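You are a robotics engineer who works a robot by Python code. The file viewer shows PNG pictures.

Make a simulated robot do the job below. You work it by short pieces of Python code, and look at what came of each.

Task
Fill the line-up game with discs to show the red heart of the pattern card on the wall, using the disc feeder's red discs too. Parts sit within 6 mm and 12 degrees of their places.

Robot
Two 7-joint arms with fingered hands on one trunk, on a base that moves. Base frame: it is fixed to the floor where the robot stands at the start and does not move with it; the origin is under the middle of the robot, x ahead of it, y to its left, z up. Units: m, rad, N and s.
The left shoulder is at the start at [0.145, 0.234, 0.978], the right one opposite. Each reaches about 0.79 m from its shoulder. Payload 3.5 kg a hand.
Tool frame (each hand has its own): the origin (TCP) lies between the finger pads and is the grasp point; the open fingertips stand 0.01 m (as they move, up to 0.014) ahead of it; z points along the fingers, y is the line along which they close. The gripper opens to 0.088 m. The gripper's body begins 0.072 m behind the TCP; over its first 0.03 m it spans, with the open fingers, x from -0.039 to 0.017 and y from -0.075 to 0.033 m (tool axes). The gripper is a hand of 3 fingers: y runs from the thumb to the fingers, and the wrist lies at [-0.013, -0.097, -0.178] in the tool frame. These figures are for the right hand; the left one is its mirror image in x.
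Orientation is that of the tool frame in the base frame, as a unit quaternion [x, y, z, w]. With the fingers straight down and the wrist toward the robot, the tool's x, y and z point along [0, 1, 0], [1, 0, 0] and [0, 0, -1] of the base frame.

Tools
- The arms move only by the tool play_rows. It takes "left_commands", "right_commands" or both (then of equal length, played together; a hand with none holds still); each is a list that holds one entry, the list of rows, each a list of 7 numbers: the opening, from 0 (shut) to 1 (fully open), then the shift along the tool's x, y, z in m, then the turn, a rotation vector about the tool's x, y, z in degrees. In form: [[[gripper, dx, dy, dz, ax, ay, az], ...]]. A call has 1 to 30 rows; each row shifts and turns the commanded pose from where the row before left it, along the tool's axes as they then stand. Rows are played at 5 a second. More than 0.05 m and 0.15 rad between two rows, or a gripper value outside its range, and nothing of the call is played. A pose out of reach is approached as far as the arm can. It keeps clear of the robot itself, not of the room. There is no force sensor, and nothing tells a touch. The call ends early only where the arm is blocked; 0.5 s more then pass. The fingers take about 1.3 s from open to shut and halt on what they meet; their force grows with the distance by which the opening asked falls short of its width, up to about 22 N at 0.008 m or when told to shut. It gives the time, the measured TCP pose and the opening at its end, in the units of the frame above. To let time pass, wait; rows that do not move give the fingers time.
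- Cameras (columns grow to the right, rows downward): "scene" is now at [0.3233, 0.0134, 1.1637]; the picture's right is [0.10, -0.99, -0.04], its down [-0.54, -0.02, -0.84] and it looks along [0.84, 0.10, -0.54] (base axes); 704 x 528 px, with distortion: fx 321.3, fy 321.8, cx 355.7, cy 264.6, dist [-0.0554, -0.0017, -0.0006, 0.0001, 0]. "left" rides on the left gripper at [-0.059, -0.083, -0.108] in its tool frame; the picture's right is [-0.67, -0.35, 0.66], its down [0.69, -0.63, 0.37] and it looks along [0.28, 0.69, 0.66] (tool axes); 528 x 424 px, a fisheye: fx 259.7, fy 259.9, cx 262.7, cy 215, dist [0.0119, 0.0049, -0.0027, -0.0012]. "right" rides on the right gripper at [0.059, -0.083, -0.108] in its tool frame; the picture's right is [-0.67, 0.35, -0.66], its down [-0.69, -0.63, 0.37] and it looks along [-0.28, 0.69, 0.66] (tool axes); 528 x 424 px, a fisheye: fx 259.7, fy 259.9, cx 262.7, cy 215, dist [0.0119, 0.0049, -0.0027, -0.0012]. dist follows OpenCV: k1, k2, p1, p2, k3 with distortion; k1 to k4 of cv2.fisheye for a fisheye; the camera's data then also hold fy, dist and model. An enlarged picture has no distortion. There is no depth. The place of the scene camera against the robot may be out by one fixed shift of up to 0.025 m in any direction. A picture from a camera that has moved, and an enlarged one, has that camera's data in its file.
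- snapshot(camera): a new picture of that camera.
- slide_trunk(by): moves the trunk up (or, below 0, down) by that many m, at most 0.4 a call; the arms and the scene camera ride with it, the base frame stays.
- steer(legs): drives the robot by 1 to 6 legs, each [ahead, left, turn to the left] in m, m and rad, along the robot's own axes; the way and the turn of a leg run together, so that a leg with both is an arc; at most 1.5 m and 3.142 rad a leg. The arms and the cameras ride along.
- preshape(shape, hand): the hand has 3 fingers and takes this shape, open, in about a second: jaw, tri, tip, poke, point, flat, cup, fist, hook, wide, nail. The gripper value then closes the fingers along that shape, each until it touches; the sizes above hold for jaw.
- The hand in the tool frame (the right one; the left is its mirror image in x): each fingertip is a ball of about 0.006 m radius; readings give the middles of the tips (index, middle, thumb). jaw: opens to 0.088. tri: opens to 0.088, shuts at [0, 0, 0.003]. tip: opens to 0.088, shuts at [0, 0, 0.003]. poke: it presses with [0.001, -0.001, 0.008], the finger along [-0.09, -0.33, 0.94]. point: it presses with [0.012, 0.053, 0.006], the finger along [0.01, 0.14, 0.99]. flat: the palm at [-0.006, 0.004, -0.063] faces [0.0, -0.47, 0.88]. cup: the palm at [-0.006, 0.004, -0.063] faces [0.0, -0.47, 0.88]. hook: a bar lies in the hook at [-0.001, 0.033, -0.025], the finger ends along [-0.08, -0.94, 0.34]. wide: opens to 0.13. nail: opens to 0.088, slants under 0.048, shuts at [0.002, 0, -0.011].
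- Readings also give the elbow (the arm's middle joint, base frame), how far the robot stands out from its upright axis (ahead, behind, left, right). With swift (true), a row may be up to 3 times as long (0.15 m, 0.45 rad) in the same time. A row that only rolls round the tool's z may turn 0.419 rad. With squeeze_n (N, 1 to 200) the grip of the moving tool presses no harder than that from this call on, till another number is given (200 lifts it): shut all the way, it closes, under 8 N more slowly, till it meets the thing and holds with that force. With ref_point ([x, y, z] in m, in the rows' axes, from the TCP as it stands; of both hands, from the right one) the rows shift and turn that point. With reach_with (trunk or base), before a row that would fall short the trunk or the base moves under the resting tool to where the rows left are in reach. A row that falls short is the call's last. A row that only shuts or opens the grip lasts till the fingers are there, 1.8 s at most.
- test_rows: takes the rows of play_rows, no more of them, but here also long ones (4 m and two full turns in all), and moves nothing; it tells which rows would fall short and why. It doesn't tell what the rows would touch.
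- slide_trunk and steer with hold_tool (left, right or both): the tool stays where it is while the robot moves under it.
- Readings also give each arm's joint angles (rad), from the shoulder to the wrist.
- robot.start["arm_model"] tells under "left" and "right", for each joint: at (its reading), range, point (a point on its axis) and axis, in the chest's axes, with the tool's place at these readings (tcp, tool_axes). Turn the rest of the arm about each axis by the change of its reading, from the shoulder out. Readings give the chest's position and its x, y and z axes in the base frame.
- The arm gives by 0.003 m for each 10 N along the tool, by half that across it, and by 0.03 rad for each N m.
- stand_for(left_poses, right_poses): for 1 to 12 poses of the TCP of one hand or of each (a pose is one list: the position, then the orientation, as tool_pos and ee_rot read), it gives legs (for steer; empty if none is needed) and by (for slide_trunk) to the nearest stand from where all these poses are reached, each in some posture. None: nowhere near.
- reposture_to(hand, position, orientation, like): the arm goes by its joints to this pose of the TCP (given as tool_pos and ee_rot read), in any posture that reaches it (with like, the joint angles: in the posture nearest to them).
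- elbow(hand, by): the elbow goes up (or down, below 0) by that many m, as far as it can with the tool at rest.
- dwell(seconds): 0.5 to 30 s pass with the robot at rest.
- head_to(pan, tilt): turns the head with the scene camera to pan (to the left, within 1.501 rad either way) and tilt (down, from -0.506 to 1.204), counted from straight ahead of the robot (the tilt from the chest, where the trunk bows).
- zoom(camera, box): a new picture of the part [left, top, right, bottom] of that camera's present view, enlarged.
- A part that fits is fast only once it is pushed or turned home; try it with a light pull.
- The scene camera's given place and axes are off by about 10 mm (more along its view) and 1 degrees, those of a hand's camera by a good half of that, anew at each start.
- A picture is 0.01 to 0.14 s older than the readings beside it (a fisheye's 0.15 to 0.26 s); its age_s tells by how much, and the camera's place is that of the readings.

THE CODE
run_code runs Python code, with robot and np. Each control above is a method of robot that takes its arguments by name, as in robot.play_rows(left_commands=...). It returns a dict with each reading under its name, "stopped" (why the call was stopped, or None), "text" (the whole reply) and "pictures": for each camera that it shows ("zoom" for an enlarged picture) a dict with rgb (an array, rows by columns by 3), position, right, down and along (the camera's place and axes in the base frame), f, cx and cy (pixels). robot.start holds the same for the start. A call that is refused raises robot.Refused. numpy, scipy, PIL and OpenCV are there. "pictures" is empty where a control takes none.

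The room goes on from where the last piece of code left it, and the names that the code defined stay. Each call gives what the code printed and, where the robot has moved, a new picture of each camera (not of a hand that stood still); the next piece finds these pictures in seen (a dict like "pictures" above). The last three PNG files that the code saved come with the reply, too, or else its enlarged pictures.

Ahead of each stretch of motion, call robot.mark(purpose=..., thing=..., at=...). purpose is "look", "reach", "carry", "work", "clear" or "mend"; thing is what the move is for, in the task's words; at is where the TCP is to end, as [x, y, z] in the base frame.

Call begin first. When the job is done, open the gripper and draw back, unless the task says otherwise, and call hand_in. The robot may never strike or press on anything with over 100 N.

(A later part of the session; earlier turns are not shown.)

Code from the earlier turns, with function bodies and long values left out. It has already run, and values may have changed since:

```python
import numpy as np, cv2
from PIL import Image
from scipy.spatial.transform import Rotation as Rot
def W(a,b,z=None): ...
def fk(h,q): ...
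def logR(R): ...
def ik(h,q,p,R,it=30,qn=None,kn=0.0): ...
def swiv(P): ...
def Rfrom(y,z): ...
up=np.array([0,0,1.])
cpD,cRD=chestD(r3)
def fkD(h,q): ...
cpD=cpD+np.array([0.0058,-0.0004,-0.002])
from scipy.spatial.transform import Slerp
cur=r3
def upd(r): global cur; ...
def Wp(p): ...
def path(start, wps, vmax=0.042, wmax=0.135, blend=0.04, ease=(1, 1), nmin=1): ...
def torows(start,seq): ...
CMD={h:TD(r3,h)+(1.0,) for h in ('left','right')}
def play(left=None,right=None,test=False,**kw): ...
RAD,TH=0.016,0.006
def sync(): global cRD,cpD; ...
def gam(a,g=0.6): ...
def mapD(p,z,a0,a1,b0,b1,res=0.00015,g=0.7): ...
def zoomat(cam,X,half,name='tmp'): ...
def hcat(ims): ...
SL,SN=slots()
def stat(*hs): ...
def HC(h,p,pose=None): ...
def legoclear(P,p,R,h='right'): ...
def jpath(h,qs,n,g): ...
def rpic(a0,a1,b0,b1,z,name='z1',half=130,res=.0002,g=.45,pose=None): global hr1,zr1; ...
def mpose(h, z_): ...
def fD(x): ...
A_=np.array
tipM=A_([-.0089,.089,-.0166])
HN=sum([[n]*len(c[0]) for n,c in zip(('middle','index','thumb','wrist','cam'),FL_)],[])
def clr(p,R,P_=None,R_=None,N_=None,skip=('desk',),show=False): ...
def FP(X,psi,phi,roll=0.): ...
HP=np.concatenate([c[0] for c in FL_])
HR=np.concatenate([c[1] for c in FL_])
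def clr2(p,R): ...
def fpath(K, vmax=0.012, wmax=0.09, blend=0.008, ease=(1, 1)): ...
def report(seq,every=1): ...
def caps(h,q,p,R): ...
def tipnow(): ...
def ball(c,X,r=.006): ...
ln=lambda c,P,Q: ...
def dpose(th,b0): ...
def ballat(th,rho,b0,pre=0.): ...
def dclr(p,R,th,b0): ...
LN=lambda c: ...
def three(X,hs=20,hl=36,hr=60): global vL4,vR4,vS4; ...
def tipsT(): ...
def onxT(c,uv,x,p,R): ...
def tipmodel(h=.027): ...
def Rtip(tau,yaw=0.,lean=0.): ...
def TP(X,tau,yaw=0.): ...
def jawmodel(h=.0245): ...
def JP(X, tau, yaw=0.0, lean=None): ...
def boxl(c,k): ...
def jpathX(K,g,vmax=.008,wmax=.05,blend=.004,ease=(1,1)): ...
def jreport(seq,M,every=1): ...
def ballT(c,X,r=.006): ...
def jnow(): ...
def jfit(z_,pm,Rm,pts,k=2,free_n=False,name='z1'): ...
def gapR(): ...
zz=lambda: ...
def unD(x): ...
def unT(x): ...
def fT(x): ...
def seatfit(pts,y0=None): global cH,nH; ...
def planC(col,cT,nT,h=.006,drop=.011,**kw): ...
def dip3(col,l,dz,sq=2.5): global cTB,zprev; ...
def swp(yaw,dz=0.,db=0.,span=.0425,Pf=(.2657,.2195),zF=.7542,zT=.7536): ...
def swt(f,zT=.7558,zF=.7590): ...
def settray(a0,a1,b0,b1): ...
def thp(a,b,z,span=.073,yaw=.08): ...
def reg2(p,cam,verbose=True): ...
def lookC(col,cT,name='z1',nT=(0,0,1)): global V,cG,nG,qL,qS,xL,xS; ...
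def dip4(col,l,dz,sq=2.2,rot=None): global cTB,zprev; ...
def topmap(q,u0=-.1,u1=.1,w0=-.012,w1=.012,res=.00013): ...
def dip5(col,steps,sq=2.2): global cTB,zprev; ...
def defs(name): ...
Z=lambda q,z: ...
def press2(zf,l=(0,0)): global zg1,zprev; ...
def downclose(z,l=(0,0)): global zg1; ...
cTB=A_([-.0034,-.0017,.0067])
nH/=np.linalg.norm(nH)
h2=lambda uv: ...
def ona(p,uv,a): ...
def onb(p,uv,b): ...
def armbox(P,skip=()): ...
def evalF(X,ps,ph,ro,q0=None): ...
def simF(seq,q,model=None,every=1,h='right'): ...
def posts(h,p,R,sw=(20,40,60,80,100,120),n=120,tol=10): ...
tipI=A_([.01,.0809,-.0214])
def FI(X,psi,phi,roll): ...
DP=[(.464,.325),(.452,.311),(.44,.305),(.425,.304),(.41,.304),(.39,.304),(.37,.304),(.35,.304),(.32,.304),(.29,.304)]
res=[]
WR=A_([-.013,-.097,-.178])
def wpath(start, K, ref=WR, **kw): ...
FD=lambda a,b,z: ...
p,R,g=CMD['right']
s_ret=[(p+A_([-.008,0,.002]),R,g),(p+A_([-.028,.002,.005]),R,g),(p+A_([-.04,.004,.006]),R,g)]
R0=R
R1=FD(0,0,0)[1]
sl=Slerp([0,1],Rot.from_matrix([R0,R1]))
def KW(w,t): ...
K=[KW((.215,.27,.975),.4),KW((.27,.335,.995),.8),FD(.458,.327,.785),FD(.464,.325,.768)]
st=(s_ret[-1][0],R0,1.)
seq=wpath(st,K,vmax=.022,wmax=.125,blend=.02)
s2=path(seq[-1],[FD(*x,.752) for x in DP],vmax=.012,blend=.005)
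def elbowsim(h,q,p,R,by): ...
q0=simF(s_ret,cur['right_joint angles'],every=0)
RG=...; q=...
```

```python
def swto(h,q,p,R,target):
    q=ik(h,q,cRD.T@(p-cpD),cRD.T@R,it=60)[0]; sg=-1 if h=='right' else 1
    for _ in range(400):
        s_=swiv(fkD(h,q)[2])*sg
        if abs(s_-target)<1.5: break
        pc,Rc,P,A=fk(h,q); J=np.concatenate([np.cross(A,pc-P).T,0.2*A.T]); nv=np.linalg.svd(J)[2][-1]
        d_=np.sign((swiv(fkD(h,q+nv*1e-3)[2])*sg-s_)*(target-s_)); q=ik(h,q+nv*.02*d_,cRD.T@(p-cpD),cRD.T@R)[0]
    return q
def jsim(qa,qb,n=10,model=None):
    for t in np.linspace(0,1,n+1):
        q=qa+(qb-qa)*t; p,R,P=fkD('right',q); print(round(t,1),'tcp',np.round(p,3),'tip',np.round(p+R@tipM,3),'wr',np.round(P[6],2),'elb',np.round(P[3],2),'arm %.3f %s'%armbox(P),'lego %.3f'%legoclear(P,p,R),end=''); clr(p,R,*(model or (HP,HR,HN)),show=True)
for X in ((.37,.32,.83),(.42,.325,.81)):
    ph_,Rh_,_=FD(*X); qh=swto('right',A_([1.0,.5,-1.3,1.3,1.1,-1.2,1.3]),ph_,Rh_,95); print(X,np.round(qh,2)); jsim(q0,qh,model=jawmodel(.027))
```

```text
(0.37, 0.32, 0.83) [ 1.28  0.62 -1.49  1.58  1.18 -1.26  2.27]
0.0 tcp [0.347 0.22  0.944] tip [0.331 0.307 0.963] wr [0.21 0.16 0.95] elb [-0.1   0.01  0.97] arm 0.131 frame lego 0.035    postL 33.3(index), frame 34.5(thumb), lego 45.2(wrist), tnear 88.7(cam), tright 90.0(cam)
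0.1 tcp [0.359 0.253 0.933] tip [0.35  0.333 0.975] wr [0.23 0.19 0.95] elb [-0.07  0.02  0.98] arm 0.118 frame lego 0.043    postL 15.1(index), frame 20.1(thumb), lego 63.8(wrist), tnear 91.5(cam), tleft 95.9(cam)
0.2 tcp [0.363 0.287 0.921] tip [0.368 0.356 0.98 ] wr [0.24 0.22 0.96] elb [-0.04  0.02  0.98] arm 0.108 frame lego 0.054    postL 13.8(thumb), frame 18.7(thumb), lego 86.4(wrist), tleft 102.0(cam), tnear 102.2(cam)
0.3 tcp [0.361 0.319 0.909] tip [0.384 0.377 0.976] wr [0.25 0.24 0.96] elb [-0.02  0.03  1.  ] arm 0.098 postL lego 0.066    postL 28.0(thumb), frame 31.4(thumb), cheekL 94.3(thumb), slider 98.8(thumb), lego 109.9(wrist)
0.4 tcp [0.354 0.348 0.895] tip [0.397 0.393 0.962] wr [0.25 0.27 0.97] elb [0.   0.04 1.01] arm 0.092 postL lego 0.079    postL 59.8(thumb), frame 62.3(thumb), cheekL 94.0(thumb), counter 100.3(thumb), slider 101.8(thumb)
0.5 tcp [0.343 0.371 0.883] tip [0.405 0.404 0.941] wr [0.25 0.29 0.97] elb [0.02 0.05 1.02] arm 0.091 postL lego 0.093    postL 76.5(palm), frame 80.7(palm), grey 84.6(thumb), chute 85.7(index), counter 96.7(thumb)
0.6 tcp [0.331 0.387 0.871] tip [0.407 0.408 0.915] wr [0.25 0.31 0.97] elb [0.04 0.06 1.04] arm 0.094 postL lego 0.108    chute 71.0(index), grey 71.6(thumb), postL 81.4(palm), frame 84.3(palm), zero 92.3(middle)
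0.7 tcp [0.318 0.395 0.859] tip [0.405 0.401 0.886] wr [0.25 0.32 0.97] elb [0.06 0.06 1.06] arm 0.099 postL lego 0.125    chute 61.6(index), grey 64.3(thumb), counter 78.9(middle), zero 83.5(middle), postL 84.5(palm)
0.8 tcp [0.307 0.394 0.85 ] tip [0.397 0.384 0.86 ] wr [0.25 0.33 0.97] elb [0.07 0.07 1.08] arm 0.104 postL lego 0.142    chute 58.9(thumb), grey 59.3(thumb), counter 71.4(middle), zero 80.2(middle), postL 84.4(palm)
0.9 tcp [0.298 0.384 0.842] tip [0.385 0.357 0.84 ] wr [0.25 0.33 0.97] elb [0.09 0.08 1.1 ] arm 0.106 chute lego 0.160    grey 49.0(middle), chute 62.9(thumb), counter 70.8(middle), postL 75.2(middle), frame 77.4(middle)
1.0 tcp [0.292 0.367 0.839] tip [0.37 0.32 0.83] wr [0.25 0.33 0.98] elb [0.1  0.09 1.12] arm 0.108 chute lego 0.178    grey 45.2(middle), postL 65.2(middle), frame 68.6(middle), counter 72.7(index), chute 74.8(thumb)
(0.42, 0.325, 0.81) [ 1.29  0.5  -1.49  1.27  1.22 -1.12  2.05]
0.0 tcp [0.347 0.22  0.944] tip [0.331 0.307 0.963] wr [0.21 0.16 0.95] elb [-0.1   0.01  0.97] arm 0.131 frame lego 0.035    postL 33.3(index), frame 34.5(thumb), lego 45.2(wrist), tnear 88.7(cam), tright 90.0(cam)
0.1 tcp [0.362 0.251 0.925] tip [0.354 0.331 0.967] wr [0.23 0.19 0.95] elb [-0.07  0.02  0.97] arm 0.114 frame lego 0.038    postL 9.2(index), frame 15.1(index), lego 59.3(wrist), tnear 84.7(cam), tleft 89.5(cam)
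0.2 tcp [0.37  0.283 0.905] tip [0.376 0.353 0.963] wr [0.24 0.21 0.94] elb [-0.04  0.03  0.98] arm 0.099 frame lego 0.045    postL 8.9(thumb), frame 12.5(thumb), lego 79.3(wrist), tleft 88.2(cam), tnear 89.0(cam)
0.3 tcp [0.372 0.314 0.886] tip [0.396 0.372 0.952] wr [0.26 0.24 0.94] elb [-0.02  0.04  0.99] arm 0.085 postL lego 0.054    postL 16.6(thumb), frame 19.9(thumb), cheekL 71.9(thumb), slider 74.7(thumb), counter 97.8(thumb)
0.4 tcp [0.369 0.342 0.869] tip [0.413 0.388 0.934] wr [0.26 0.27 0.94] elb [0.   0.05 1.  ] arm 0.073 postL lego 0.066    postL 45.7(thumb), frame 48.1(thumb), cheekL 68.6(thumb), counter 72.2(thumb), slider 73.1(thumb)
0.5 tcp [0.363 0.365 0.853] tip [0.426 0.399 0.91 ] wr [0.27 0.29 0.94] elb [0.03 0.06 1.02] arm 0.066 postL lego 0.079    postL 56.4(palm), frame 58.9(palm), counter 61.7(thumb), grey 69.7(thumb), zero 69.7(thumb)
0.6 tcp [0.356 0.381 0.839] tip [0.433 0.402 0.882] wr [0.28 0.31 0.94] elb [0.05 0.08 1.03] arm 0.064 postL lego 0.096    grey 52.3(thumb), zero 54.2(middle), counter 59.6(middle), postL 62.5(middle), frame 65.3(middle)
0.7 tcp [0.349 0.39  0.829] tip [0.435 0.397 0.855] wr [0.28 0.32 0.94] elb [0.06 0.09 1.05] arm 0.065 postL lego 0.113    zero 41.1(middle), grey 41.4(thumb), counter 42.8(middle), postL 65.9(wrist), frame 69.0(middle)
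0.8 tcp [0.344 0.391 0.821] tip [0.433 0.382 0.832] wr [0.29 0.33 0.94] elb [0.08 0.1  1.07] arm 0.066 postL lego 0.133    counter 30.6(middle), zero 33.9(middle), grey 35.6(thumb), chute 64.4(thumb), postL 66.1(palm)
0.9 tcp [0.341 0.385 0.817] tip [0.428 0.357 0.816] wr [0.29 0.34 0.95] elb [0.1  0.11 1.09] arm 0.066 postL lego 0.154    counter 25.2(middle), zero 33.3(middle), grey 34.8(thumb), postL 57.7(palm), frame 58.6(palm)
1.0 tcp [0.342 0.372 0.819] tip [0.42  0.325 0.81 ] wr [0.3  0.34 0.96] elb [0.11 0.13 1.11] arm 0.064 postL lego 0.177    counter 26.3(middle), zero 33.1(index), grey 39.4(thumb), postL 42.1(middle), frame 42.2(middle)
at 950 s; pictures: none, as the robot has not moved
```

```python
for ro in (.45,.15):
    FD=lambda a,b,z,ro=ro:FP((a,b,z),-.1,.92,ro)
    ph_,Rh_,_=FD(.39,.315,.85); qh=swto('right',A_([1.0,.5,-1.3,1.3,1.1,-1.2,1.3]),ph_,Rh_,95); print(np.round(qh,2))
    sq=jpath('right',[q0,(q0+qh)/2,qh],22,.46); q=simF(sq,q0,model=jawmodel(.027),every=3); print('sw',-swiv(fkD('right',q)[2]))
    print(min(clr(*FD(*x,.752)[:2]) for x in DP)); clr(*FD(.41,.304,.752)[:2],show=True); clr(*FD(.44,.305,.752)[:2],show=True)
```

```text
[ 1.31  0.63 -1.46  1.53  1.25 -1.26  2.19]
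0 tip [0.341 0.318 0.97 ] [ 0.39  0.69 -0.53  1.65 -0.28  0.15 -0.39] dq 0.12 e 0.0000 elb [-0.08  0.01  0.97] arm 0.124 frame lego 0.038 hand 21.7
3 tip [0.369 0.349 0.982] [ 0.52  0.68 -0.66  1.63 -0.   -0.05 -0.08] dq 0.10 e 0.0000 elb [-0.05  0.02  0.98] arm 0.107 frame lego 0.054 hand 13.6
6 tip [0.394 0.375 0.978] [ 0.62  0.64 -0.75  1.61  0.29 -0.26  0.18] dq 0.10 e 0.0000 elb [-0.02  0.04  0.99] arm 0.092 postL lego 0.068 hand 24.1
9 tip [0.412 0.393 0.958] [ 0.68  0.57 -0.76  1.59  0.56 -0.51  0.41] dq 0.09 e 0.0000 elb [-0.    0.06  0.99] arm 0.085 postL lego 0.076 hand 63.9
12 tip [0.421 0.4   0.927] [ 0.7   0.47 -0.7   1.57  0.73 -0.82  0.68] dq 0.11 e 0.0000 elb [0.01 0.09 0.98] arm 0.085 postL lego 0.071 hand 70.3
15 tip [0.419 0.39  0.892] [ 0.7   0.37 -0.63  1.55  0.81 -1.16  1.01] dq 0.12 e 0.0000 elb [0.01 0.12 0.98] arm 0.090 postL lego 0.056 hand 69.4
18 tip [0.408 0.361 0.863] [ 0.71  0.28 -0.57  1.53  0.84 -1.5   1.38] dq 0.12 e 0.0000 elb [0.01 0.14 0.97] arm 0.095 postL lego 0.044 hand 64.4
21 tip [0.39  0.315 0.85 ] [ 0.72  0.2  -0.5   1.51  0.85 -1.85  1.75] dq 0.12 e 0.0000 elb [0.02 0.16 0.97] arm 0.100 postL lego 0.039 hand 47.0
sw 29.176643624058013
0.010154933431563047
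    counter 10.2(thumb), zero 13.1(thumb), slider 15.6(middle), frame 16.1(middle), desk 16.2(middle)
    counter 10.2(thumb), zero 15.5(thumb), desk 16.2(middle), slider 17.4(middle), cheekL 17.4(middle)
[ 1.31  0.63 -1.46  1.53  1.29 -1.34  1.92]
0 tip [0.342 0.318 0.969] [ 0.39  0.69 -0.53  1.65 -0.28  0.15 -0.4 ] dq 0.11 e 0.0000 elb [-0.08  0.01  0.97] arm 0.124 frame lego 0.038 hand 21.3
3 tip [0.37  0.348 0.978] [ 0.52  0.68 -0.66  1.63 -0.02 -0.06 -0.1 ] dq 0.09 e 0.0000 elb [-0.05  0.02  0.98] arm 0.107 frame lego 0.054 hand 12.6
6 tip [0.394 0.374 0.971] [ 0.63  0.65 -0.76  1.61  0.27 -0.28  0.14] dq 0.10 e 0.0000 elb [-0.02  0.04  0.99] arm 0.092 postL lego 0.069 hand 16.8
9 tip [0.411 0.393 0.95 ] [ 0.7   0.59 -0.78  1.59  0.53 -0.53  0.35] dq 0.09 e 0.0000 elb [0.   0.06 1.  ] arm 0.084 postL lego 0.078 hand 53.7
12 tip [0.418 0.4   0.92 ] [ 0.72  0.5  -0.74  1.57  0.72 -0.84  0.58] dq 0.11 e 0.0000 elb [0.01 0.08 0.99] arm 0.083 postL lego 0.077 hand 68.9
15 tip [0.416 0.39  0.887] [ 0.74  0.41 -0.69  1.55  0.82 -1.18  0.88] dq 0.11 e 0.0000 elb [0.02 0.11 0.99] arm 0.088 postL lego 0.068 hand 66.4
18 tip [0.406 0.361 0.86 ] [ 0.75  0.34 -0.65  1.53  0.88 -1.53  1.22] dq 0.12 e 0.0000 elb [0.02 0.13 0.98] arm 0.094 postL lego 0.058 hand 64.3
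21 tip [0.39  0.315 0.85 ] [ 0.77  0.27 -0.59  1.51  0.93 -1.89  1.56] dq 0.12 e 0.0000 elb [0.03 0.14 0.98] arm 0.099 postL lego 0.052 hand 46.9
sw 36.659259720216895
0.0021435480127189937
    counter 2.1(thumb), zero 13.2(thumb), desk 16.4(middle), slider 16.6(middle), frame 16.9(middle)
    counter 2.1(thumb), zero 7.4(thumb), desk 16.4(middle), frame 18.0(middle), cheekL 18.3(middle)
at 950 s; pictures: none, as the robot has not moved
```

```python
FD=lambda a,b,z:FP((a,b,z),-.1,.92,.42)
p,R,g=CMD['right']; sync(); qc=A_(cur['right_joint angles'])
pr=p+A_([-.045,.006,.012]); qr=ik('right',qc,cRD.T@(pr-cpD),cRD.T@R)[0]
ph_,Rh_,_=FD(.425,.322,.825); qh=swto('right',A_([1.0,.5,-1.3,1.3,1.1,-1.2,1.3]),ph_,Rh_,115)
sq=jpath('right',[qr,(qr+qh)/2,qh],40,.46)
# the same turn, on a straighter and higher way for the TCP
ts=np.linspace(0,1,41)[1:]; K=[(pr,R,.46)]+[((pr*(1-t)+ph_*t)*.6+s_[0]*.4+A_([-.008,0,.012])*np.sin(np.pi*t),s_[1],.46) for t,s_ in zip(ts,sq)]
way=path(CMD['right'],K,vmax=.03,wmax=.14,blend=.012); torows(CMD['right'],way); q=simF(way,qc,model=jawmodel(.027),every=2); print('sw',-swiv(fkD('right',q)[2]),len(way))
DP=[(.464,.325),(.452,.312),(.44,.306),(.425,.304),(.41,.304),(.39,.304),(.37,.304),(.35,.304),(.32,.298),(.287,.288)]
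s2=path(way[-1],[FD(.464,.325,.77)]+[FD(*x,.752) for x in DP],vmax=.012,blend=.005); q2=simF(s2,q,every=5)
pe=s2[-1]; pk=A_([.288,.292,.79]); s3=path(pe,[(pe[0]+up*.025,pe[1],1.),(pk+up*.01,RG,1.)],vmax=.02,wmax=.135,blend=.01); q3=simF(s3,q2,every=3); print('sw',-swiv(fkD('right',q3)[2]))
s4=path(s3[-1],[(Z(pk,.75),RG,0),(Z(pk,.775),RG,0),(A_([.2643,.2175,.7768]),RG,0),(A_([.2643,.2175,.768]),RG,0)],vmax=.012,blend=.005); q4=simF(s4,q3,model=jawmodel(.021),every=4)
```

```text
0 tip [0.362 0.304 0.959] [ 0.43  0.66 -0.5   1.51 -0.37  0.28 -0.52] dq 0.08 e 0.0000 elb [-0.07  0.02  0.97] arm 0.100 frame lego 0.038 hand 9.5
2 tip [0.328 0.314 0.973] [ 0.35  0.71 -0.51  1.69 -0.3   0.16 -0.42] dq 0.07 e 0.0000 elb [-0.09  0.01  0.97] arm 0.136 frame lego 0.037 hand 35.7
4 tip [0.334 0.328 0.983] [ 0.42  0.75 -0.6   1.7  -0.15  0.09 -0.23] dq 0.10 e 0.0000 elb [-0.08  0.    0.99] arm 0.130 frame lego 0.044 hand 31.1
6 tip [0.343 0.341 0.988] [ 0.51  0.78 -0.7   1.7   0.03  0.01 -0.03] dq 0.10 e 0.0000 elb [-0.06 -0.    1.  ] arm 0.124 frame lego 0.059 hand 30.1
8 tip [0.355 0.354 0.986] [ 0.61  0.82 -0.81  1.7   0.22 -0.07  0.15] dq 0.10 e 0.0000 elb [-0.03 -0.    1.02] arm 0.118 frame lego 0.075 hand 33.7
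10 tip [0.369 0.366 0.977] [ 0.72  0.83 -0.93  1.68  0.43 -0.16  0.33] dq 0.11 e 0.0000 elb [-0.01 -0.    1.04] arm 0.110 frame lego 0.090 hand 46.4
12 tip [0.384 0.376 0.96 ] [ 0.84  0.83 -1.05  1.65  0.65 -0.26  0.49] dq 0.11 e 0.0000 elb [0.01 0.01 1.06] arm 0.098 postL lego 0.106 hand 60.2
14 tip [0.399 0.383 0.935] [ 0.93  0.8  -1.12  1.61  0.87 -0.4   0.64] dq 0.11 e 0.0000 elb [0.03 0.02 1.07] arm 0.087 postL lego 0.120 hand 58.5
16 tip [0.411 0.384 0.905] [ 0.97  0.74 -1.12  1.55  1.02 -0.6   0.83] dq 0.11 e 0.0000 elb [0.05 0.04 1.07] arm 0.077 postL lego 0.128 hand 51.9
18 tip [0.42  0.376 0.874] [ 1.    0.66 -1.11  1.49  1.1  -0.83  1.1 ] dq 0.14 e 0.0000 elb [0.06 0.06 1.07] arm 0.068 postL lego 0.133 hand 49.1
20 tip [0.425 0.36  0.848] [ 1.04  0.58 -1.11  1.41  1.12 -1.05  1.4 ] dq 0.15 e 0.0000 elb [0.07 0.08 1.06] arm 0.063 postL lego 0.137 hand 46.5
22 tip [0.426 0.337 0.831] [ 1.07  0.5  -1.11  1.33  1.12 -1.25  1.71] dq 0.16 e 0.0000 elb [0.08 0.11 1.06] arm 0.063 postL lego 0.139 hand 42.4
24 tip [0.425 0.322 0.825] [ 1.09  0.45 -1.12  1.28  1.12 -1.37  1.9 ] dq 0.05 e 0.0002 elb [0.09 0.12 1.06] arm 0.064 postL lego 0.138 hand 38.1
sw 71.99731448284476 25
0 tip [0.427 0.322 0.822] [ 1.09  0.44 -1.12  1.26  1.12 -1.36  1.89] dq 0.02 e 0.0001 elb [0.09 0.13 1.06] arm 0.061 postL lego 0.137 hand 33.9
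5 tip [0.46  0.325 0.776] [ 1.12  0.28 -1.13  0.87  1.07 -1.12  1.66] dq 0.09 e 0.0000 elb [0.09 0.17 1.06] arm 0.031 postL lego 0.129 hand 25.8
10 tip [0.438 0.306 0.752] [ 1.04  0.35 -1.16  0.99  1.02 -1.11  1.72] dq 0.09 e 0.0000 elb [0.08 0.15 1.04] arm 0.035 postL lego 0.112 hand 9.2
15 tip [0.38  0.304 0.752] [ 0.94  0.48 -1.18  1.35  0.94 -1.26  1.95] dq 0.06 e 0.0000 elb [0.05 0.1  1.03] arm 0.083 grey lego 0.089 hand 11.6
20 tip [0.323 0.299 0.752] [ 0.84  0.58 -1.2   1.61  0.88 -1.38  2.12] dq 0.05 e 0.0002 elb [0.03 0.07 1.02] arm 0.086 grey lego 0.072 hand 16.3
24 tip [0.287 0.288 0.752] [ 0.77  0.64 -1.21  1.76  0.85 -1.44  2.2 ] dq 0.01 e 0.0000 elb [0.01 0.05 1.01] arm 0.095 grey lego 0.062 hand 16.3
0 tip [0.287 0.288 0.758] [ 0.78  0.65 -1.2   1.78  0.86 -1.46  2.2 ] dq 0.02 e 0.0001 elb [0.01 0.05 1.01] arm 0.101 grey lego 0.066 hand 22.6
3 tip [0.306 0.304 0.784] [ 0.84  0.73 -1.22  1.81  0.88 -1.28  1.91] dq 0.16 e 0.0000 elb [0.02 0.03 1.04] arm 0.122 grey lego 0.084 hand 39.6
6 tip [0.325 0.33  0.794] [ 0.93  0.81 -1.3   1.74  0.93 -0.93  1.38] dq 0.19 e 0.0000 elb [0.03 0.02 1.07] arm 0.124 tleft lego 0.092 hand 31.1
9 tip [0.329 0.356 0.803] [ 1.08  0.84 -1.47  1.62  1.21 -0.6   0.71] dq 0.25 e 0.0001 elb [0.05 0.02 1.1 ] arm 0.112 postL lego 0.102 hand 28.2
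12 tip [0.321 0.374 0.811] [ 1.14  0.81 -1.51  1.45  1.86 -0.57 -0.25] dq 0.31 e 0.0001 elb [0.06 0.03 1.11] arm 0.084 postL lego 0.113 hand 30.6
15 tip [0.305 0.382 0.815] [ 1.09  0.73 -1.33  1.24  2.18 -0.91 -0.82] dq 0.16 e 0.0000 elb [0.07 0.05 1.09] arm 0.054 frame lego 0.102 hand 28.9
17 tip [0.297 0.381 0.817] [ 1.09  0.68 -1.29  1.14  2.26 -1.06 -0.99] dq 0.04 e 0.0002 elb [0.07 0.06 1.09] arm 0.042 frame lego 0.105 hand 29.3
sw 89.7349852626088
0 tip [0.297 0.381 0.813] [ 1.09  0.67 -1.29  1.13  2.26 -1.06 -1.  ] dq 0.01 e 0.0000 elb [0.07 0.06 1.08] arm 0.042 frame lego 0.103 hand 49.0
4 tip [0.297 0.381 0.769] [ 1.03  0.57 -1.27  0.96  2.26 -1.05 -1.12] dq 0.04 e 0.0000 elb [0.07 0.08 1.06] arm 0.037 frame lego 0.092 hand 12.6
8 tip [0.29  0.358 0.792] [ 1.03  0.69 -1.27  1.1   2.27 -1.06 -1.08] dq 0.03 e 0.0001 elb [0.06 0.05 1.07] arm 0.049 frame lego 0.079 hand 21.8
12 tip [0.275 0.312 0.793] [ 0.98  0.8  -1.24  1.17  2.3  -1.08 -1.13] dq 0.03 e 0.0001 elb [0.04 0.02 1.08] arm 0.063 frame lego 0.052 hand 10.7
14 tip [0.273 0.306 0.785] [ 0.96  0.8  -1.24  1.14  2.31 -1.09 -1.16] dq 0.01 e 0.0001 elb [0.04 0.02 1.07] arm 0.063 frame lego 0.046 hand 6.7
at 950 s; pictures: none, as the robot has not moved
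```

```python
def slotpose(col,cT,nT,h=.006,roll=.12):
    n=-A_(nT,dtype=float); n/=np.linalg.norm(n); Ri=Rfrom((0,np.cos(roll),np.sin(roll)),SN)@Rfrom((0,1,0),n).T; return SL[col-1]+A_([0,0,RAD+h])-Ri@A_(cT),Ri
pi_,Ri=slotpose(3,cTB,nH); pv=pi_+A_([-.02,0,.012])
qa=ik('right',q4,cRD.T@(s4[-1][0]+up*.03-cpD),cRD.T@RG)[0]
for sw in (90,110):
    qb=swto('right',A_([.82,1.01,-1.24,1.44,.99,.68,-1.6]),pv,Ri,sw); print(np.round(qb,2))
    sq=jpath('right',[qa,(qa+qb)/2,qb],24,0); print(np.round([s_[0] for s_ in sq[::3]],3).tolist()); q=simF(sq,qa,model=jawmodel(.021),every=2)
    sq2=[(s4[-1][0]+up*.03+(pv-s4[-1][0]-up*.03)*t+A_([-.015,0,.015])*np.sin(np.pi*t),s_[1],0) for t,s_ in zip(np.linspace(0,1,25)[1:],sq)]; q=simF(sq2,qa,model=jawmodel(.021),every=2)
```

```text
172, 0.859], [0.383, 0.171, 0.893], [0.378, 0.174, 0.93]]
0 tip [0.283 0.303 0.811] [ 0.99  0.87 -1.24  1.26  2.26 -1.03 -1.11] dq 0.07 e 0.0000 elb [0.04 0.01 1.09] arm 0.066 frame lego 0.057 hand 25.9
2 tip [0.302 0.296 0.807] [ 0.96  0.88 -1.22  1.29  2.14 -0.89 -1.15] dq 0.07 e 0.0000 elb [0.03 0.   1.09] arm 0.066 frame lego 0.054 hand 22.1
4 tip [0.32  0.288 0.808] [ 0.94  0.9  -1.21  1.31  2.03 -0.75 -1.19] dq 0.07 e 0.0000 elb [ 0.02 -0.    1.09] arm 0.067 frame lego 0.054 hand 31.3
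6 tip [0.337 0.281 0.812] [ 0.91  0.92 -1.19  1.34  1.92 -0.62 -1.23] dq 0.07 e 0.0000 elb [ 0.02 -0.01  1.08] arm 0.068 frame lego 0.056 hand 20.9
8 tip [0.352 0.274 0.821] [ 0.89  0.93 -1.17  1.37  1.81 -0.48 -1.27] dq 0.07 e 0.0000 elb [ 0.01 -0.01  1.08] arm 0.069 frame lego 0.059 hand 6.6
10 tip [0.365 0.269 0.833] [ 0.86  0.95 -1.15  1.39  1.69 -0.35 -1.31] dq 0.07 e 0.0000 elb [ 0.   -0.02  1.08] arm 0.072 frame lego 0.059 hand 3.5
12 tip [0.374 0.265 0.849] [ 0.83  0.96 -1.13  1.42  1.58 -0.22 -1.35] dq 0.06 e 0.0000 elb [-0.   -0.02  1.08] arm 0.075 frame lego 0.059 hand 0.9
14 tip [0.38  0.262 0.868] [ 0.79  0.97 -1.09  1.45  1.48 -0.09 -1.41] dq 0.06 e 0.0001 elb [-0.01 -0.03  1.07] arm 0.079 frame lego 0.060 hand -7.1
16 tip [0.382 0.26  0.89 ] [ 0.8   1.   -1.13  1.47  1.41  0.08 -1.48] dq 0.10 e 0.0001 elb [-0.01 -0.03  1.08] arm 0.084 frame lego 0.062 hand -11.4
18 tip [0.38  0.26  0.913] [ 0.79  1.02 -1.14  1.5   1.29  0.23 -1.51] dq 0.07 e 0.0000 elb [-0.02 -0.04  1.08] arm 0.089 postR lego 0.064 hand -11.5
20 tip [0.373 0.261 0.937] [ 0.77  1.04 -1.13  1.53  1.18  0.38 -1.55] dq 0.07 e 0.0000 elb [-0.02 -0.04  1.08] arm 0.096 postR lego 0.067 hand -4.5
22 tip [0.361 0.263 0.962] [ 0.74  1.05 -1.12  1.56  1.07  0.52 -1.6 ] dq 0.07 e 0.0000 elb [-0.03 -0.04  1.08] arm 0.105 postR lego 0.069 hand 13.8
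23 tip [0.353 0.265 0.974] [ 0.73  1.06 -1.11  1.57  1.01  0.58 -1.62] dq 0.07 e 0.0000 elb [-0.03 -0.05  1.08] arm 0.109 postR lego 0.069 hand 27.5
0 tip [0.277 0.305 0.823] [ 1.    0.91 -1.25  1.33  2.24 -1.01 -1.06] dq 0.08 e 0.0000 elb [ 0.03 -0.    1.1 ] arm 0.073 frame lego 0.059 hand 38.4
2 tip [0.283 0.301 0.839] [ 1.    0.99 -1.25  1.48  2.09 -0.85 -1.02] dq 0.08 e 0.0000 elb [ 0.02 -0.02  1.11] arm 0.090 frame lego 0.058 hand 53.4
4 tip [0.289 0.298 0.856] [ 0.99  1.06 -1.26  1.6   1.91 -0.71 -0.95] dq 0.09 e 0.0000 elb [ 0.01 -0.03  1.12] arm 0.107 frame lego 0.057 hand 68.7
6 tip [0.295 0.294 0.872] [ 0.99  1.12 -1.27  1.7   1.69 -0.57 -0.85] dq 0.12 e 0.0000 elb [ 0.   -0.04  1.13] arm 0.122 frame lego 0.056 hand 70.4
8 tip [0.301 0.291 0.888] [ 0.96  1.16 -1.25  1.78  1.41 -0.47 -0.7 ] dq 0.15 e 0.0001 elb [-0.01 -0.05  1.14] arm 0.135 frame lego 0.055 hand 67.5
10 tip [0.307 0.288 0.903] [ 0.88  1.17 -1.16  1.84  1.12 -0.42 -0.56] dq 0.14 e 0.0000 elb [-0.02 -0.06  1.13] arm 0.144 frame lego 0.053 hand 63.3
12 tip [0.314 0.284 0.916] [ 0.76  1.16 -1.02  1.87  0.89 -0.4  -0.49] dq 0.11 e 0.0000 elb [-0.04 -0.06  1.11] arm 0.150 frame lego 0.052 hand 58.3
14 tip [0.321 0.281 0.929] [ 0.64  1.12 -0.9   1.87  0.7  -0.35 -0.49] dq 0.09 e 0.0000 elb [-0.06 -0.06  1.09] arm 0.152 frame lego 0.051 hand 52.7
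16 tip [0.328 0.278 0.941] [ 0.55  1.06 -0.79  1.85  0.54 -0.26 -0.54] dq 0.07 e 0.0000 elb [-0.07 -0.06  1.06] arm 0.149 frame lego 0.052 hand 43.9
18 tip [0.335 0.274 0.951] [ 0.48  1.   -0.71  1.8   0.41 -0.13 -0.63] dq 0.07 e 0.0000 elb [-0.08 -0.05  1.04] arm 0.143 frame lego 0.050 hand 37.9
20 tip [0.342 0.271 0.961] [ 0.45  0.94 -0.65  1.72  0.29  0.03 -0.73] dq 0.09 e 0.0000 elb [-0.08 -0.04  1.03] arm 0.132 postR lego 0.052 hand 29.5
22 tip [0.35  0.267 0.97 ] [ 0.45  0.88 -0.62  1.62  0.2   0.22 -0.83] dq 0.10 e 0.0000 elb [-0.08 -0.03  1.02] arm 0.118 postR lego 0.062 hand 26.5
23 tip [0.353 0.265 0.974] [ 0.46  0.86 -0.61  1.56  0.15  0.33 -0.88] dq 0.11 e 0.0000 elb [-0.07 -0.02  1.01] arm 0.109 postR lego 0.066 hand 27.6
[ 0.97  1.11 -1.47  1.57  1.2   0.8  -1.77]
[[0.274, 0.214, 0.796], [0.302, 0.203, 0.794], [0.33, 0.193, 0.8], [0.353, 0.184, 0.814], [0.371, 0.177, 0.837], [0.382, 0.174, 0.865], [0.385, 0.174, 0.897], [0.378, 0.176, 0.932]]
0 tip [0.283 0.303 0.812] [ 0.99  0.87 -1.24  1.26  2.25 -1.03 -1.11] dq 0.07 e 0.0000 elb [0.04 0.01 1.09] arm 0.065 frame lego 0.058 hand 26.6
2 tip [0.303 0.296 0.809] [ 0.97  0.88 -1.22  1.29  2.14 -0.89 -1.15] dq 0.07 e 0.0000 elb [0.03 0.   1.09] arm 0.065 frame lego 0.056 hand 24.7
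4 tip [0.322 0.289 0.81 ] [ 0.95  0.9  -1.21  1.31  2.02 -0.75 -1.19] dq 0.07 e 0.0000 elb [ 0.03 -0.    1.09] arm 0.065 frame lego 0.057 hand 35.5
6 tip [0.34  0.282 0.815] [ 0.92  0.92 -1.19  1.34  1.91 -0.62 -1.24] dq 0.07 e 0.0000 elb [ 0.02 -0.01  1.09] arm 0.065 frame lego 0.061 hand 17.7
8 tip [0.355 0.276 0.824] [ 0.9   0.93 -1.17  1.37  1.79 -0.48 -1.28] dq 0.07 e 0.0000 elb [ 0.01 -0.01  1.08] arm 0.066 frame lego 0.064 hand 2.1
10 tip [0.367 0.271 0.837] [ 0.87  0.94 -1.15  1.39  1.68 -0.35 -1.33] dq 0.07 e 0.0000 elb [ 0.01 -0.02  1.08] arm 0.069 frame lego 0.065 hand 7.8
12 tip [0.376 0.267 0.853] [ 0.84  0.96 -1.12  1.42  1.57 -0.22 -1.38] dq 0.06 e 0.0000 elb [-0.   -0.02  1.08] arm 0.072 frame lego 0.065 hand -3.0
14 tip [0.381 0.265 0.871] [ 0.8   0.97 -1.09  1.45  1.5  -0.1  -1.47] dq 0.06 e 0.0002 elb [-0.01 -0.03  1.07] arm 0.076 frame lego 0.066 hand -10.2
16 tip [0.383 0.263 0.892] [ 0.85  1.01 -1.2   1.48  1.43  0.12 -1.52] dq 0.09 e 0.0002 elb [-0.01 -0.03  1.09] arm 0.082 frame lego 0.067 hand -13.5
18 tip [0.379 0.263 0.915] [ 0.83  1.03 -1.2   1.5   1.31  0.27 -1.55] dq 0.07 e 0.0000 elb [-0.01 -0.04  1.09] arm 0.089 postR lego 0.068 hand -12.6
20 tip [0.372 0.264 0.938] [ 0.81  1.05 -1.19  1.53  1.21  0.41 -1.59] dq 0.07 e 0.0000 elb [-0.02 -0.04  1.09] arm 0.096 postR lego 0.069 hand -5.0
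22 tip [0.361 0.264 0.962] [ 0.78  1.07 -1.17  1.56  1.1   0.55 -1.63] dq 0.07 e 0.0000 elb [-0.03 -0.04  1.09] arm 0.105 postR lego 0.070 hand 14.4
23 tip [0.353 0.265 0.974] [ 0.77  1.07 -1.16  1.57  1.05  0.62 -1.65] dq 0.07 e 0.0000 elb [-0.03 -0.05  1.09] arm 0.109 postR lego 0.069 hand 27.5
0 tip [0.276 0.305 0.823] [ 1.    0.91 -1.25  1.33  2.24 -1.01 -1.07] dq 0.09 e 0.0000 elb [ 0.03 -0.    1.1 ] arm 0.074 frame lego 0.058 hand 38.4
2 tip [0.282 0.301 0.839] [ 1.    0.99 -1.25  1.48  2.08 -0.85 -1.02] dq 0.08 e 0.0000 elb [ 0.02 -0.02  1.11] arm 0.091 frame lego 0.057 hand 53.3
4 tip [0.288 0.298 0.855] [ 0.99  1.06 -1.26  1.61  1.89 -0.7  -0.95] dq 0.10 e 0.0000 elb [ 0.01 -0.03  1.12] arm 0.108 frame lego 0.056 hand 68.5
6 tip [0.293 0.295 0.871] [ 0.99  1.12 -1.27  1.71  1.66 -0.56 -0.85] dq 0.12 e 0.0000 elb [ 0.   -0.04  1.13] arm 0.123 frame lego 0.055 hand 69.1
8 tip [0.299 0.291 0.886] [ 0.96  1.16 -1.25  1.79  1.37 -0.47 -0.7 ] dq 0.15 e 0.0001 elb [-0.01 -0.05  1.14] arm 0.136 frame lego 0.054 hand 66.0
10 tip [0.305 0.288 0.901] [ 0.87  1.17 -1.15  1.84  1.1  -0.43 -0.58] dq 0.13 e 0.0000 elb [-0.03 -0.06  1.12] arm 0.145 frame lego 0.052 hand 61.8
12 tip [0.311 0.285 0.914] [ 0.75  1.16 -1.02  1.87  0.87 -0.39 -0.53] dq 0.11 e 0.0000 elb [-0.04 -0.06  1.11] arm 0.151 frame lego 0.051 hand 57.1
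14 tip [0.318 0.282 0.927] [ 0.64  1.12 -0.9   1.87  0.69 -0.33 -0.54] dq 0.09 e 0.0000 elb [-0.06 -0.06  1.09] arm 0.152 frame lego 0.051 hand 53.4
16 tip [0.325 0.278 0.938] [ 0.55  1.07 -0.8   1.84  0.54 -0.24 -0.6 ] dq 0.07 e 0.0000 elb [-0.07 -0.06  1.07] arm 0.149 frame lego 0.052 hand 44.5
18 tip [0.333 0.275 0.949] [ 0.49  1.01 -0.72  1.79  0.42 -0.11 -0.68] dq 0.07 e 0.0000 elb [-0.08 -0.05  1.05] arm 0.143 frame lego 0.051 hand 38.2
20 tip [0.341 0.271 0.959] [ 0.46  0.95 -0.66  1.71  0.31  0.05 -0.77] dq 0.08 e 0.0000 elb [-0.08 -0.04  1.03] arm 0.131 postR lego 0.053 hand 29.6
22 tip [0.349 0.267 0.969] [ 0.45  0.89 -0.63  1.61  0.23  0.23 -0.87] dq 0.09 e 0.0000 elb [-0.08 -0.03  1.02] arm 0.117 postR lego 0.063 hand 26.4
23 tip [0.353 0.265 0.974] [ 0.46  0.86 -0.62  1.56  0.19  0.33 -0.91] dq 0.10 e 0.0000 elb [-0.07 -0.02  1.01] arm 0.109 postR lego 0.066 hand 27.6
at 950 s; pictures: none, as the robot has not moved
```

```python
robot.mark(purpose="reach", thing="cream disc behind the counter box", at=Wp(FD(.464,.325,.752)[0]))
play(right=way,squeeze_n=12)
upd(robot.preshape(shape='flat',hand='right')); CMD['right']=(CMD['right'][0],CMD['right'][1],1.0); stat('right'); print(cur['right_fingertips'])
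zr1=zoomat('right',W(.45,.32,.76),110); Image.fromarray(cv2.resize(gam(zr1['rgb'],.6),None,fx=2,fy=2,interpolation=cv2.INTER_CUBIC)).save('z1.png')
```

```text
right t=955.7 [0.3461 0.3656 0.8305] err [-0.3 -1.4 -2.6] open 0.0404 tips [0.0049, 0.0264, 0.0031] [0.0004, -0.0276, 0.0021] q [ 1.1   0.45 -1.13  1.26  1.12 -1.36  1.89]
right t=956.6 [0.3463 0.3657 0.8308] err [-0.1 -1.2 -2.3] open 0.0808 tips [0.0085, 0.078, -0.018] [0.0399, 0.0439, -0.0378] q [ 1.1   0.45 -1.13  1.26  1.12 -1.36  1.89]
[[0.0085, 0.078, -0.018], [-0.0093, 0.0823, -0.0096], [0.0399, 0.0439, -0.0378]]
at 957 s; pictures: scene, right, z1.png
```

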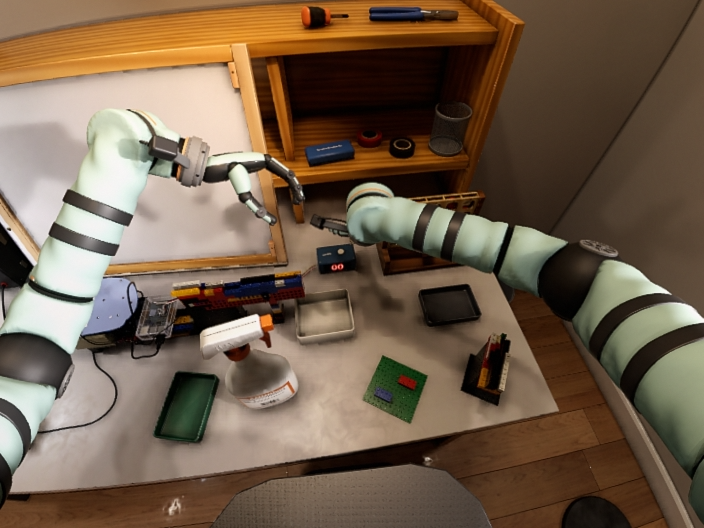

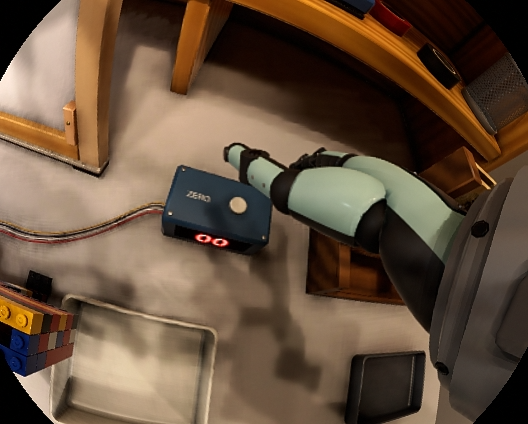

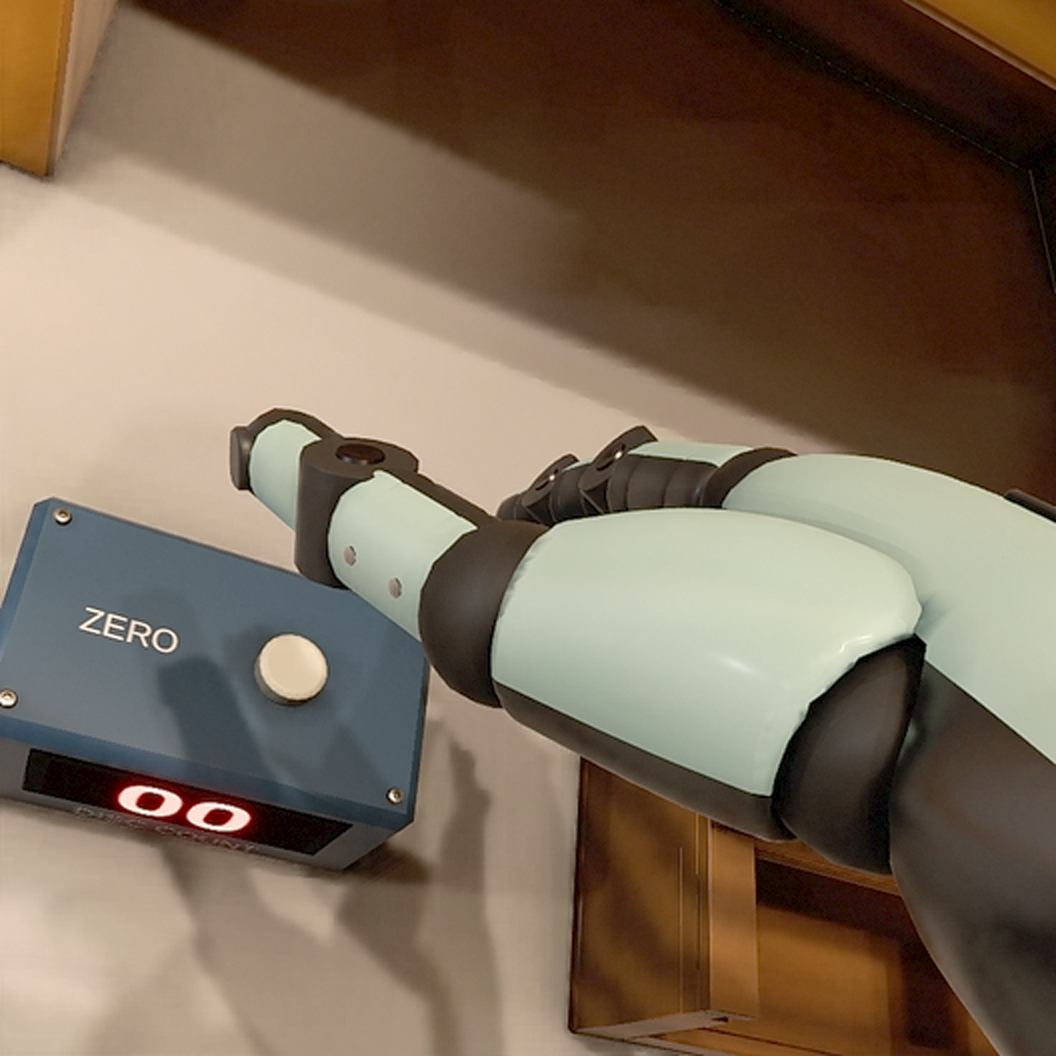

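```python
s2=path(CMD['right'],[FD(.457,.324,.785),FD(.464,.3255,.7665)],vmax=.016,blend=.008); s2+=[s2[-1]]*2; simF(s2,cur['right_joint angles'],every=3)
play(right=s2); print(cur['right_fingertips'])
def dragpic(X,box,z=.7453,half=80):
    global zr1,hr1
    zr1=zoomat('right',W(*X),half); pm,Rm=mpose('right',zr1); hr1=HC('right',zr1,(pm,Rm)); t=[pm+Rm@A_(x) for x in cur['right_fingertips']]; print('tips',np.round(t,4).tolist(),'err',np.round((pm-CMD['right'][0])*1e3,1))
    A=mapD(hr1,z,*box,res=.00015,g=.6)
    for Y in t[:2]: cv2.circle(A,(int((box[3]-Y[1])/.00015),int((box[1]-Y[0])/.00015)),int(.0063/.00015),(0,255,255),1)
    Image.fromarray(hcat([cv2.resize(gam(zr1['rgb'],.6),None,fx=1.5,fy=1.5,interpolation=cv2.INTER_CUBIC),A])).save('z1.png')
dragpic((.46,.33,.75),(.40,.51,.27,.38))
```

```text
0 tip [0.428 0.322 0.821] [ 1.1   0.44 -1.13  1.25  1.12 -1.35  1.89] dq 0.01 e 0.0000 elb [0.09 0.13 1.07] arm 0.060 postL lego 0.138 hand 34.1
3 tip [0.456 0.324 0.785] [ 1.12  0.31 -1.14  0.94  1.09 -1.16  1.7 ] dq 0.12 e 0.0000 elb [0.09 0.16 1.06] arm 0.032 postL lego 0.131 hand 28.6
6 tip [0.464 0.326 0.767] [ 1.12  0.25 -1.14  0.79  1.08 -1.07  1.62] dq 0.00 e 0.0000 elb [0.09 0.18 1.06] arm 0.029 postL lego 0.130 hand 23.0
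7 tip [0.464 0.326 0.767] [ 1.12  0.25 -1.14  0.79  1.08 -1.07  1.62] dq 0.00 e 0.0000 elb [0.09 0.18 1.06] arm 0.029 postL lego 0.130 hand 23.0
right t=958.9 [0.3852 0.3675 0.7707] err [-0.1 -3.  -3.9] open 0.0808 tips [0.01, 0.0804, -0.0211] [0.0344, 0.0482, -0.0401] q [ 1.13  0.24 -1.13  0.76  1.07 -1.06  1.58]
[[0.01, 0.0804, -0.0211], [-0.0087, 0.0898, -0.0155], [0.0344, 0.0482, -0.0401]]
tips [[0.4647, 0.341, 0.7735], [0.4648, 0.323, 0.7615], [0.448, 0.368, 0.8049]] err [-0.1 -3.1 -4.1]
at 959 s; pictures: scene, right, z1.png
```

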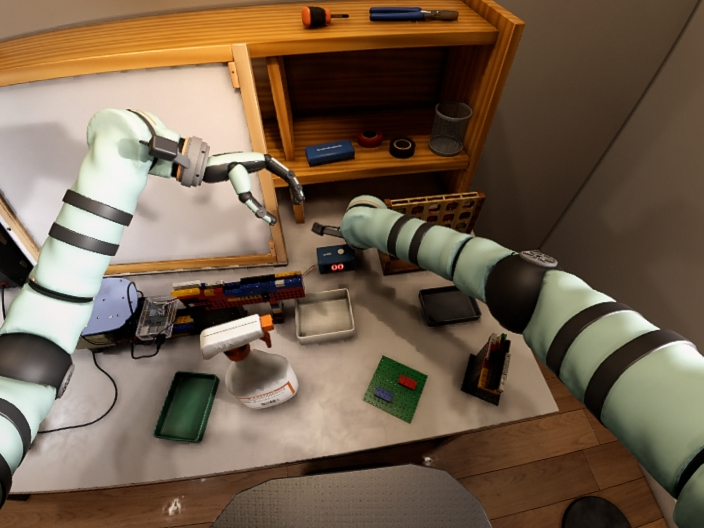

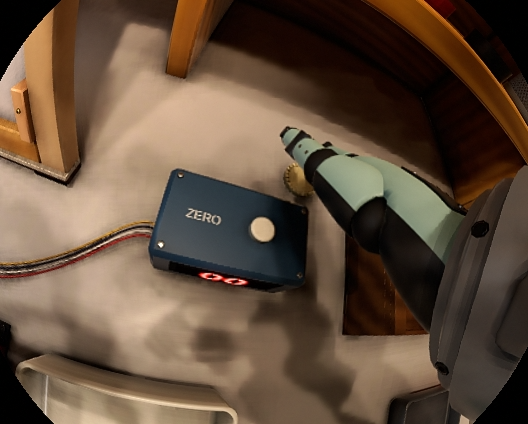

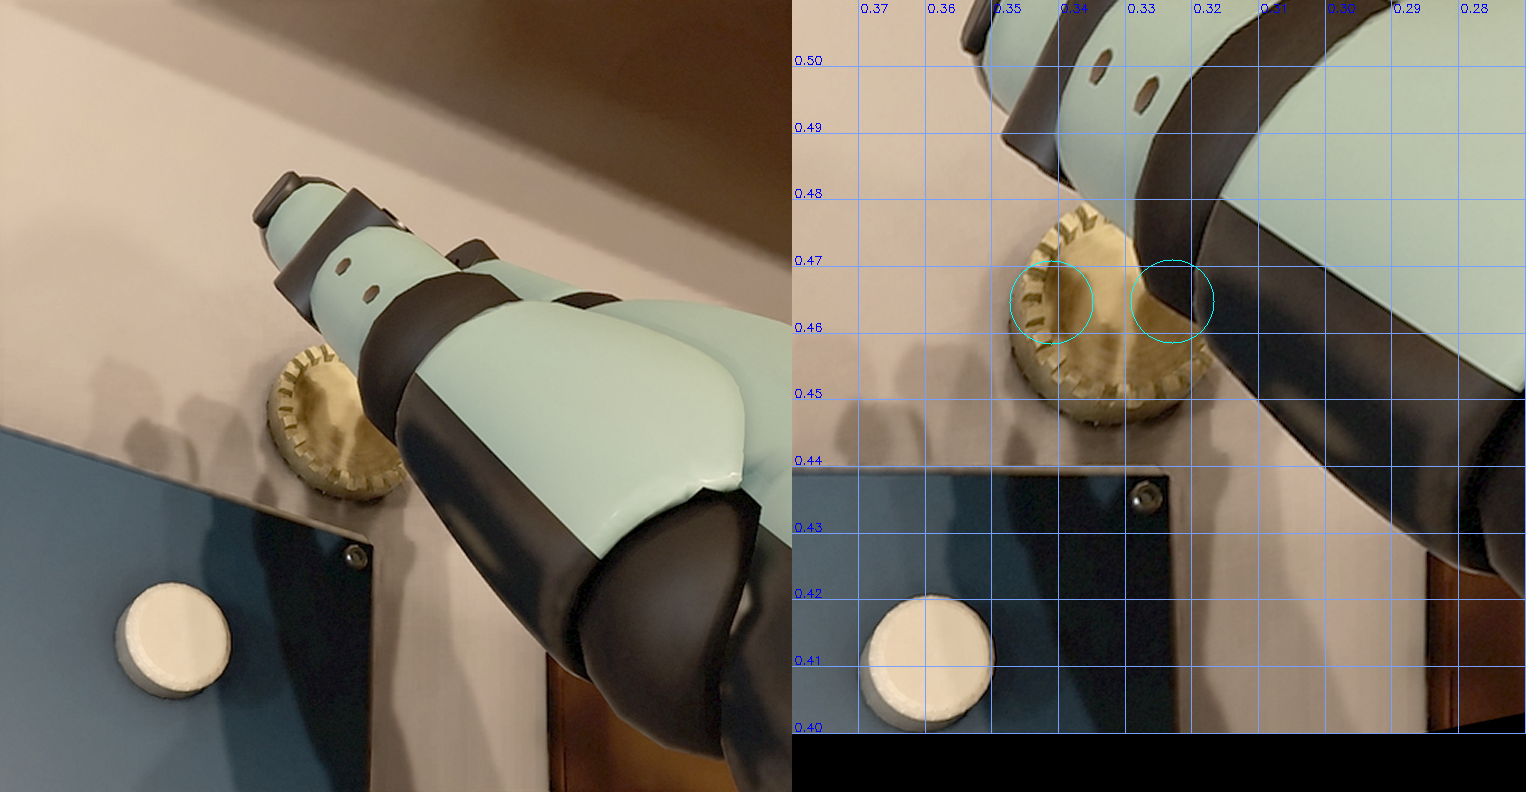

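```python
robot.mark(purpose="work", thing="cream disc, drawn forward through the gap between game and counter box", at=Wp(FD(.287,.289,.752)[0]))
s2=[FD(.463,.328,.762),FD(.4625,.329,.7575),FD(.4625,.329,.7545),FD(.4615,.328,.7540),FD(.458,.3235,.7538),FD(.453,.318,.7536),FD(.448,.313,.7534),FD(.446,.3115,.7533),FD(.446,.3115,.7533)]
play(right=s2); print(cur['right_fingertips']); dragpic((.45,.32,.75),(.39,.50,.27,.38))
```

```text
right t=960.8 [0.3678 0.3541 0.7601] err [ 0.5 -2.5 -1.3] open 0.0808 tips [0.01, 0.0804, -0.0211] [0.0344, 0.0482, -0.0401] q [ 1.08  0.32 -1.18  0.92  1.04 -1.07  1.68]
[[0.01, 0.0804, -0.0211], [-0.0085, 0.0892, -0.0172], [0.0344, 0.0482, -0.0401]]
tips [[0.4474, 0.3278, 0.762], [0.4473, 0.3096, 0.7518], [0.4307, 0.3547, 0.7935]] err [ 0.6 -2.4 -2.4]
at 961 s; pictures: scene, right, z1.png
```

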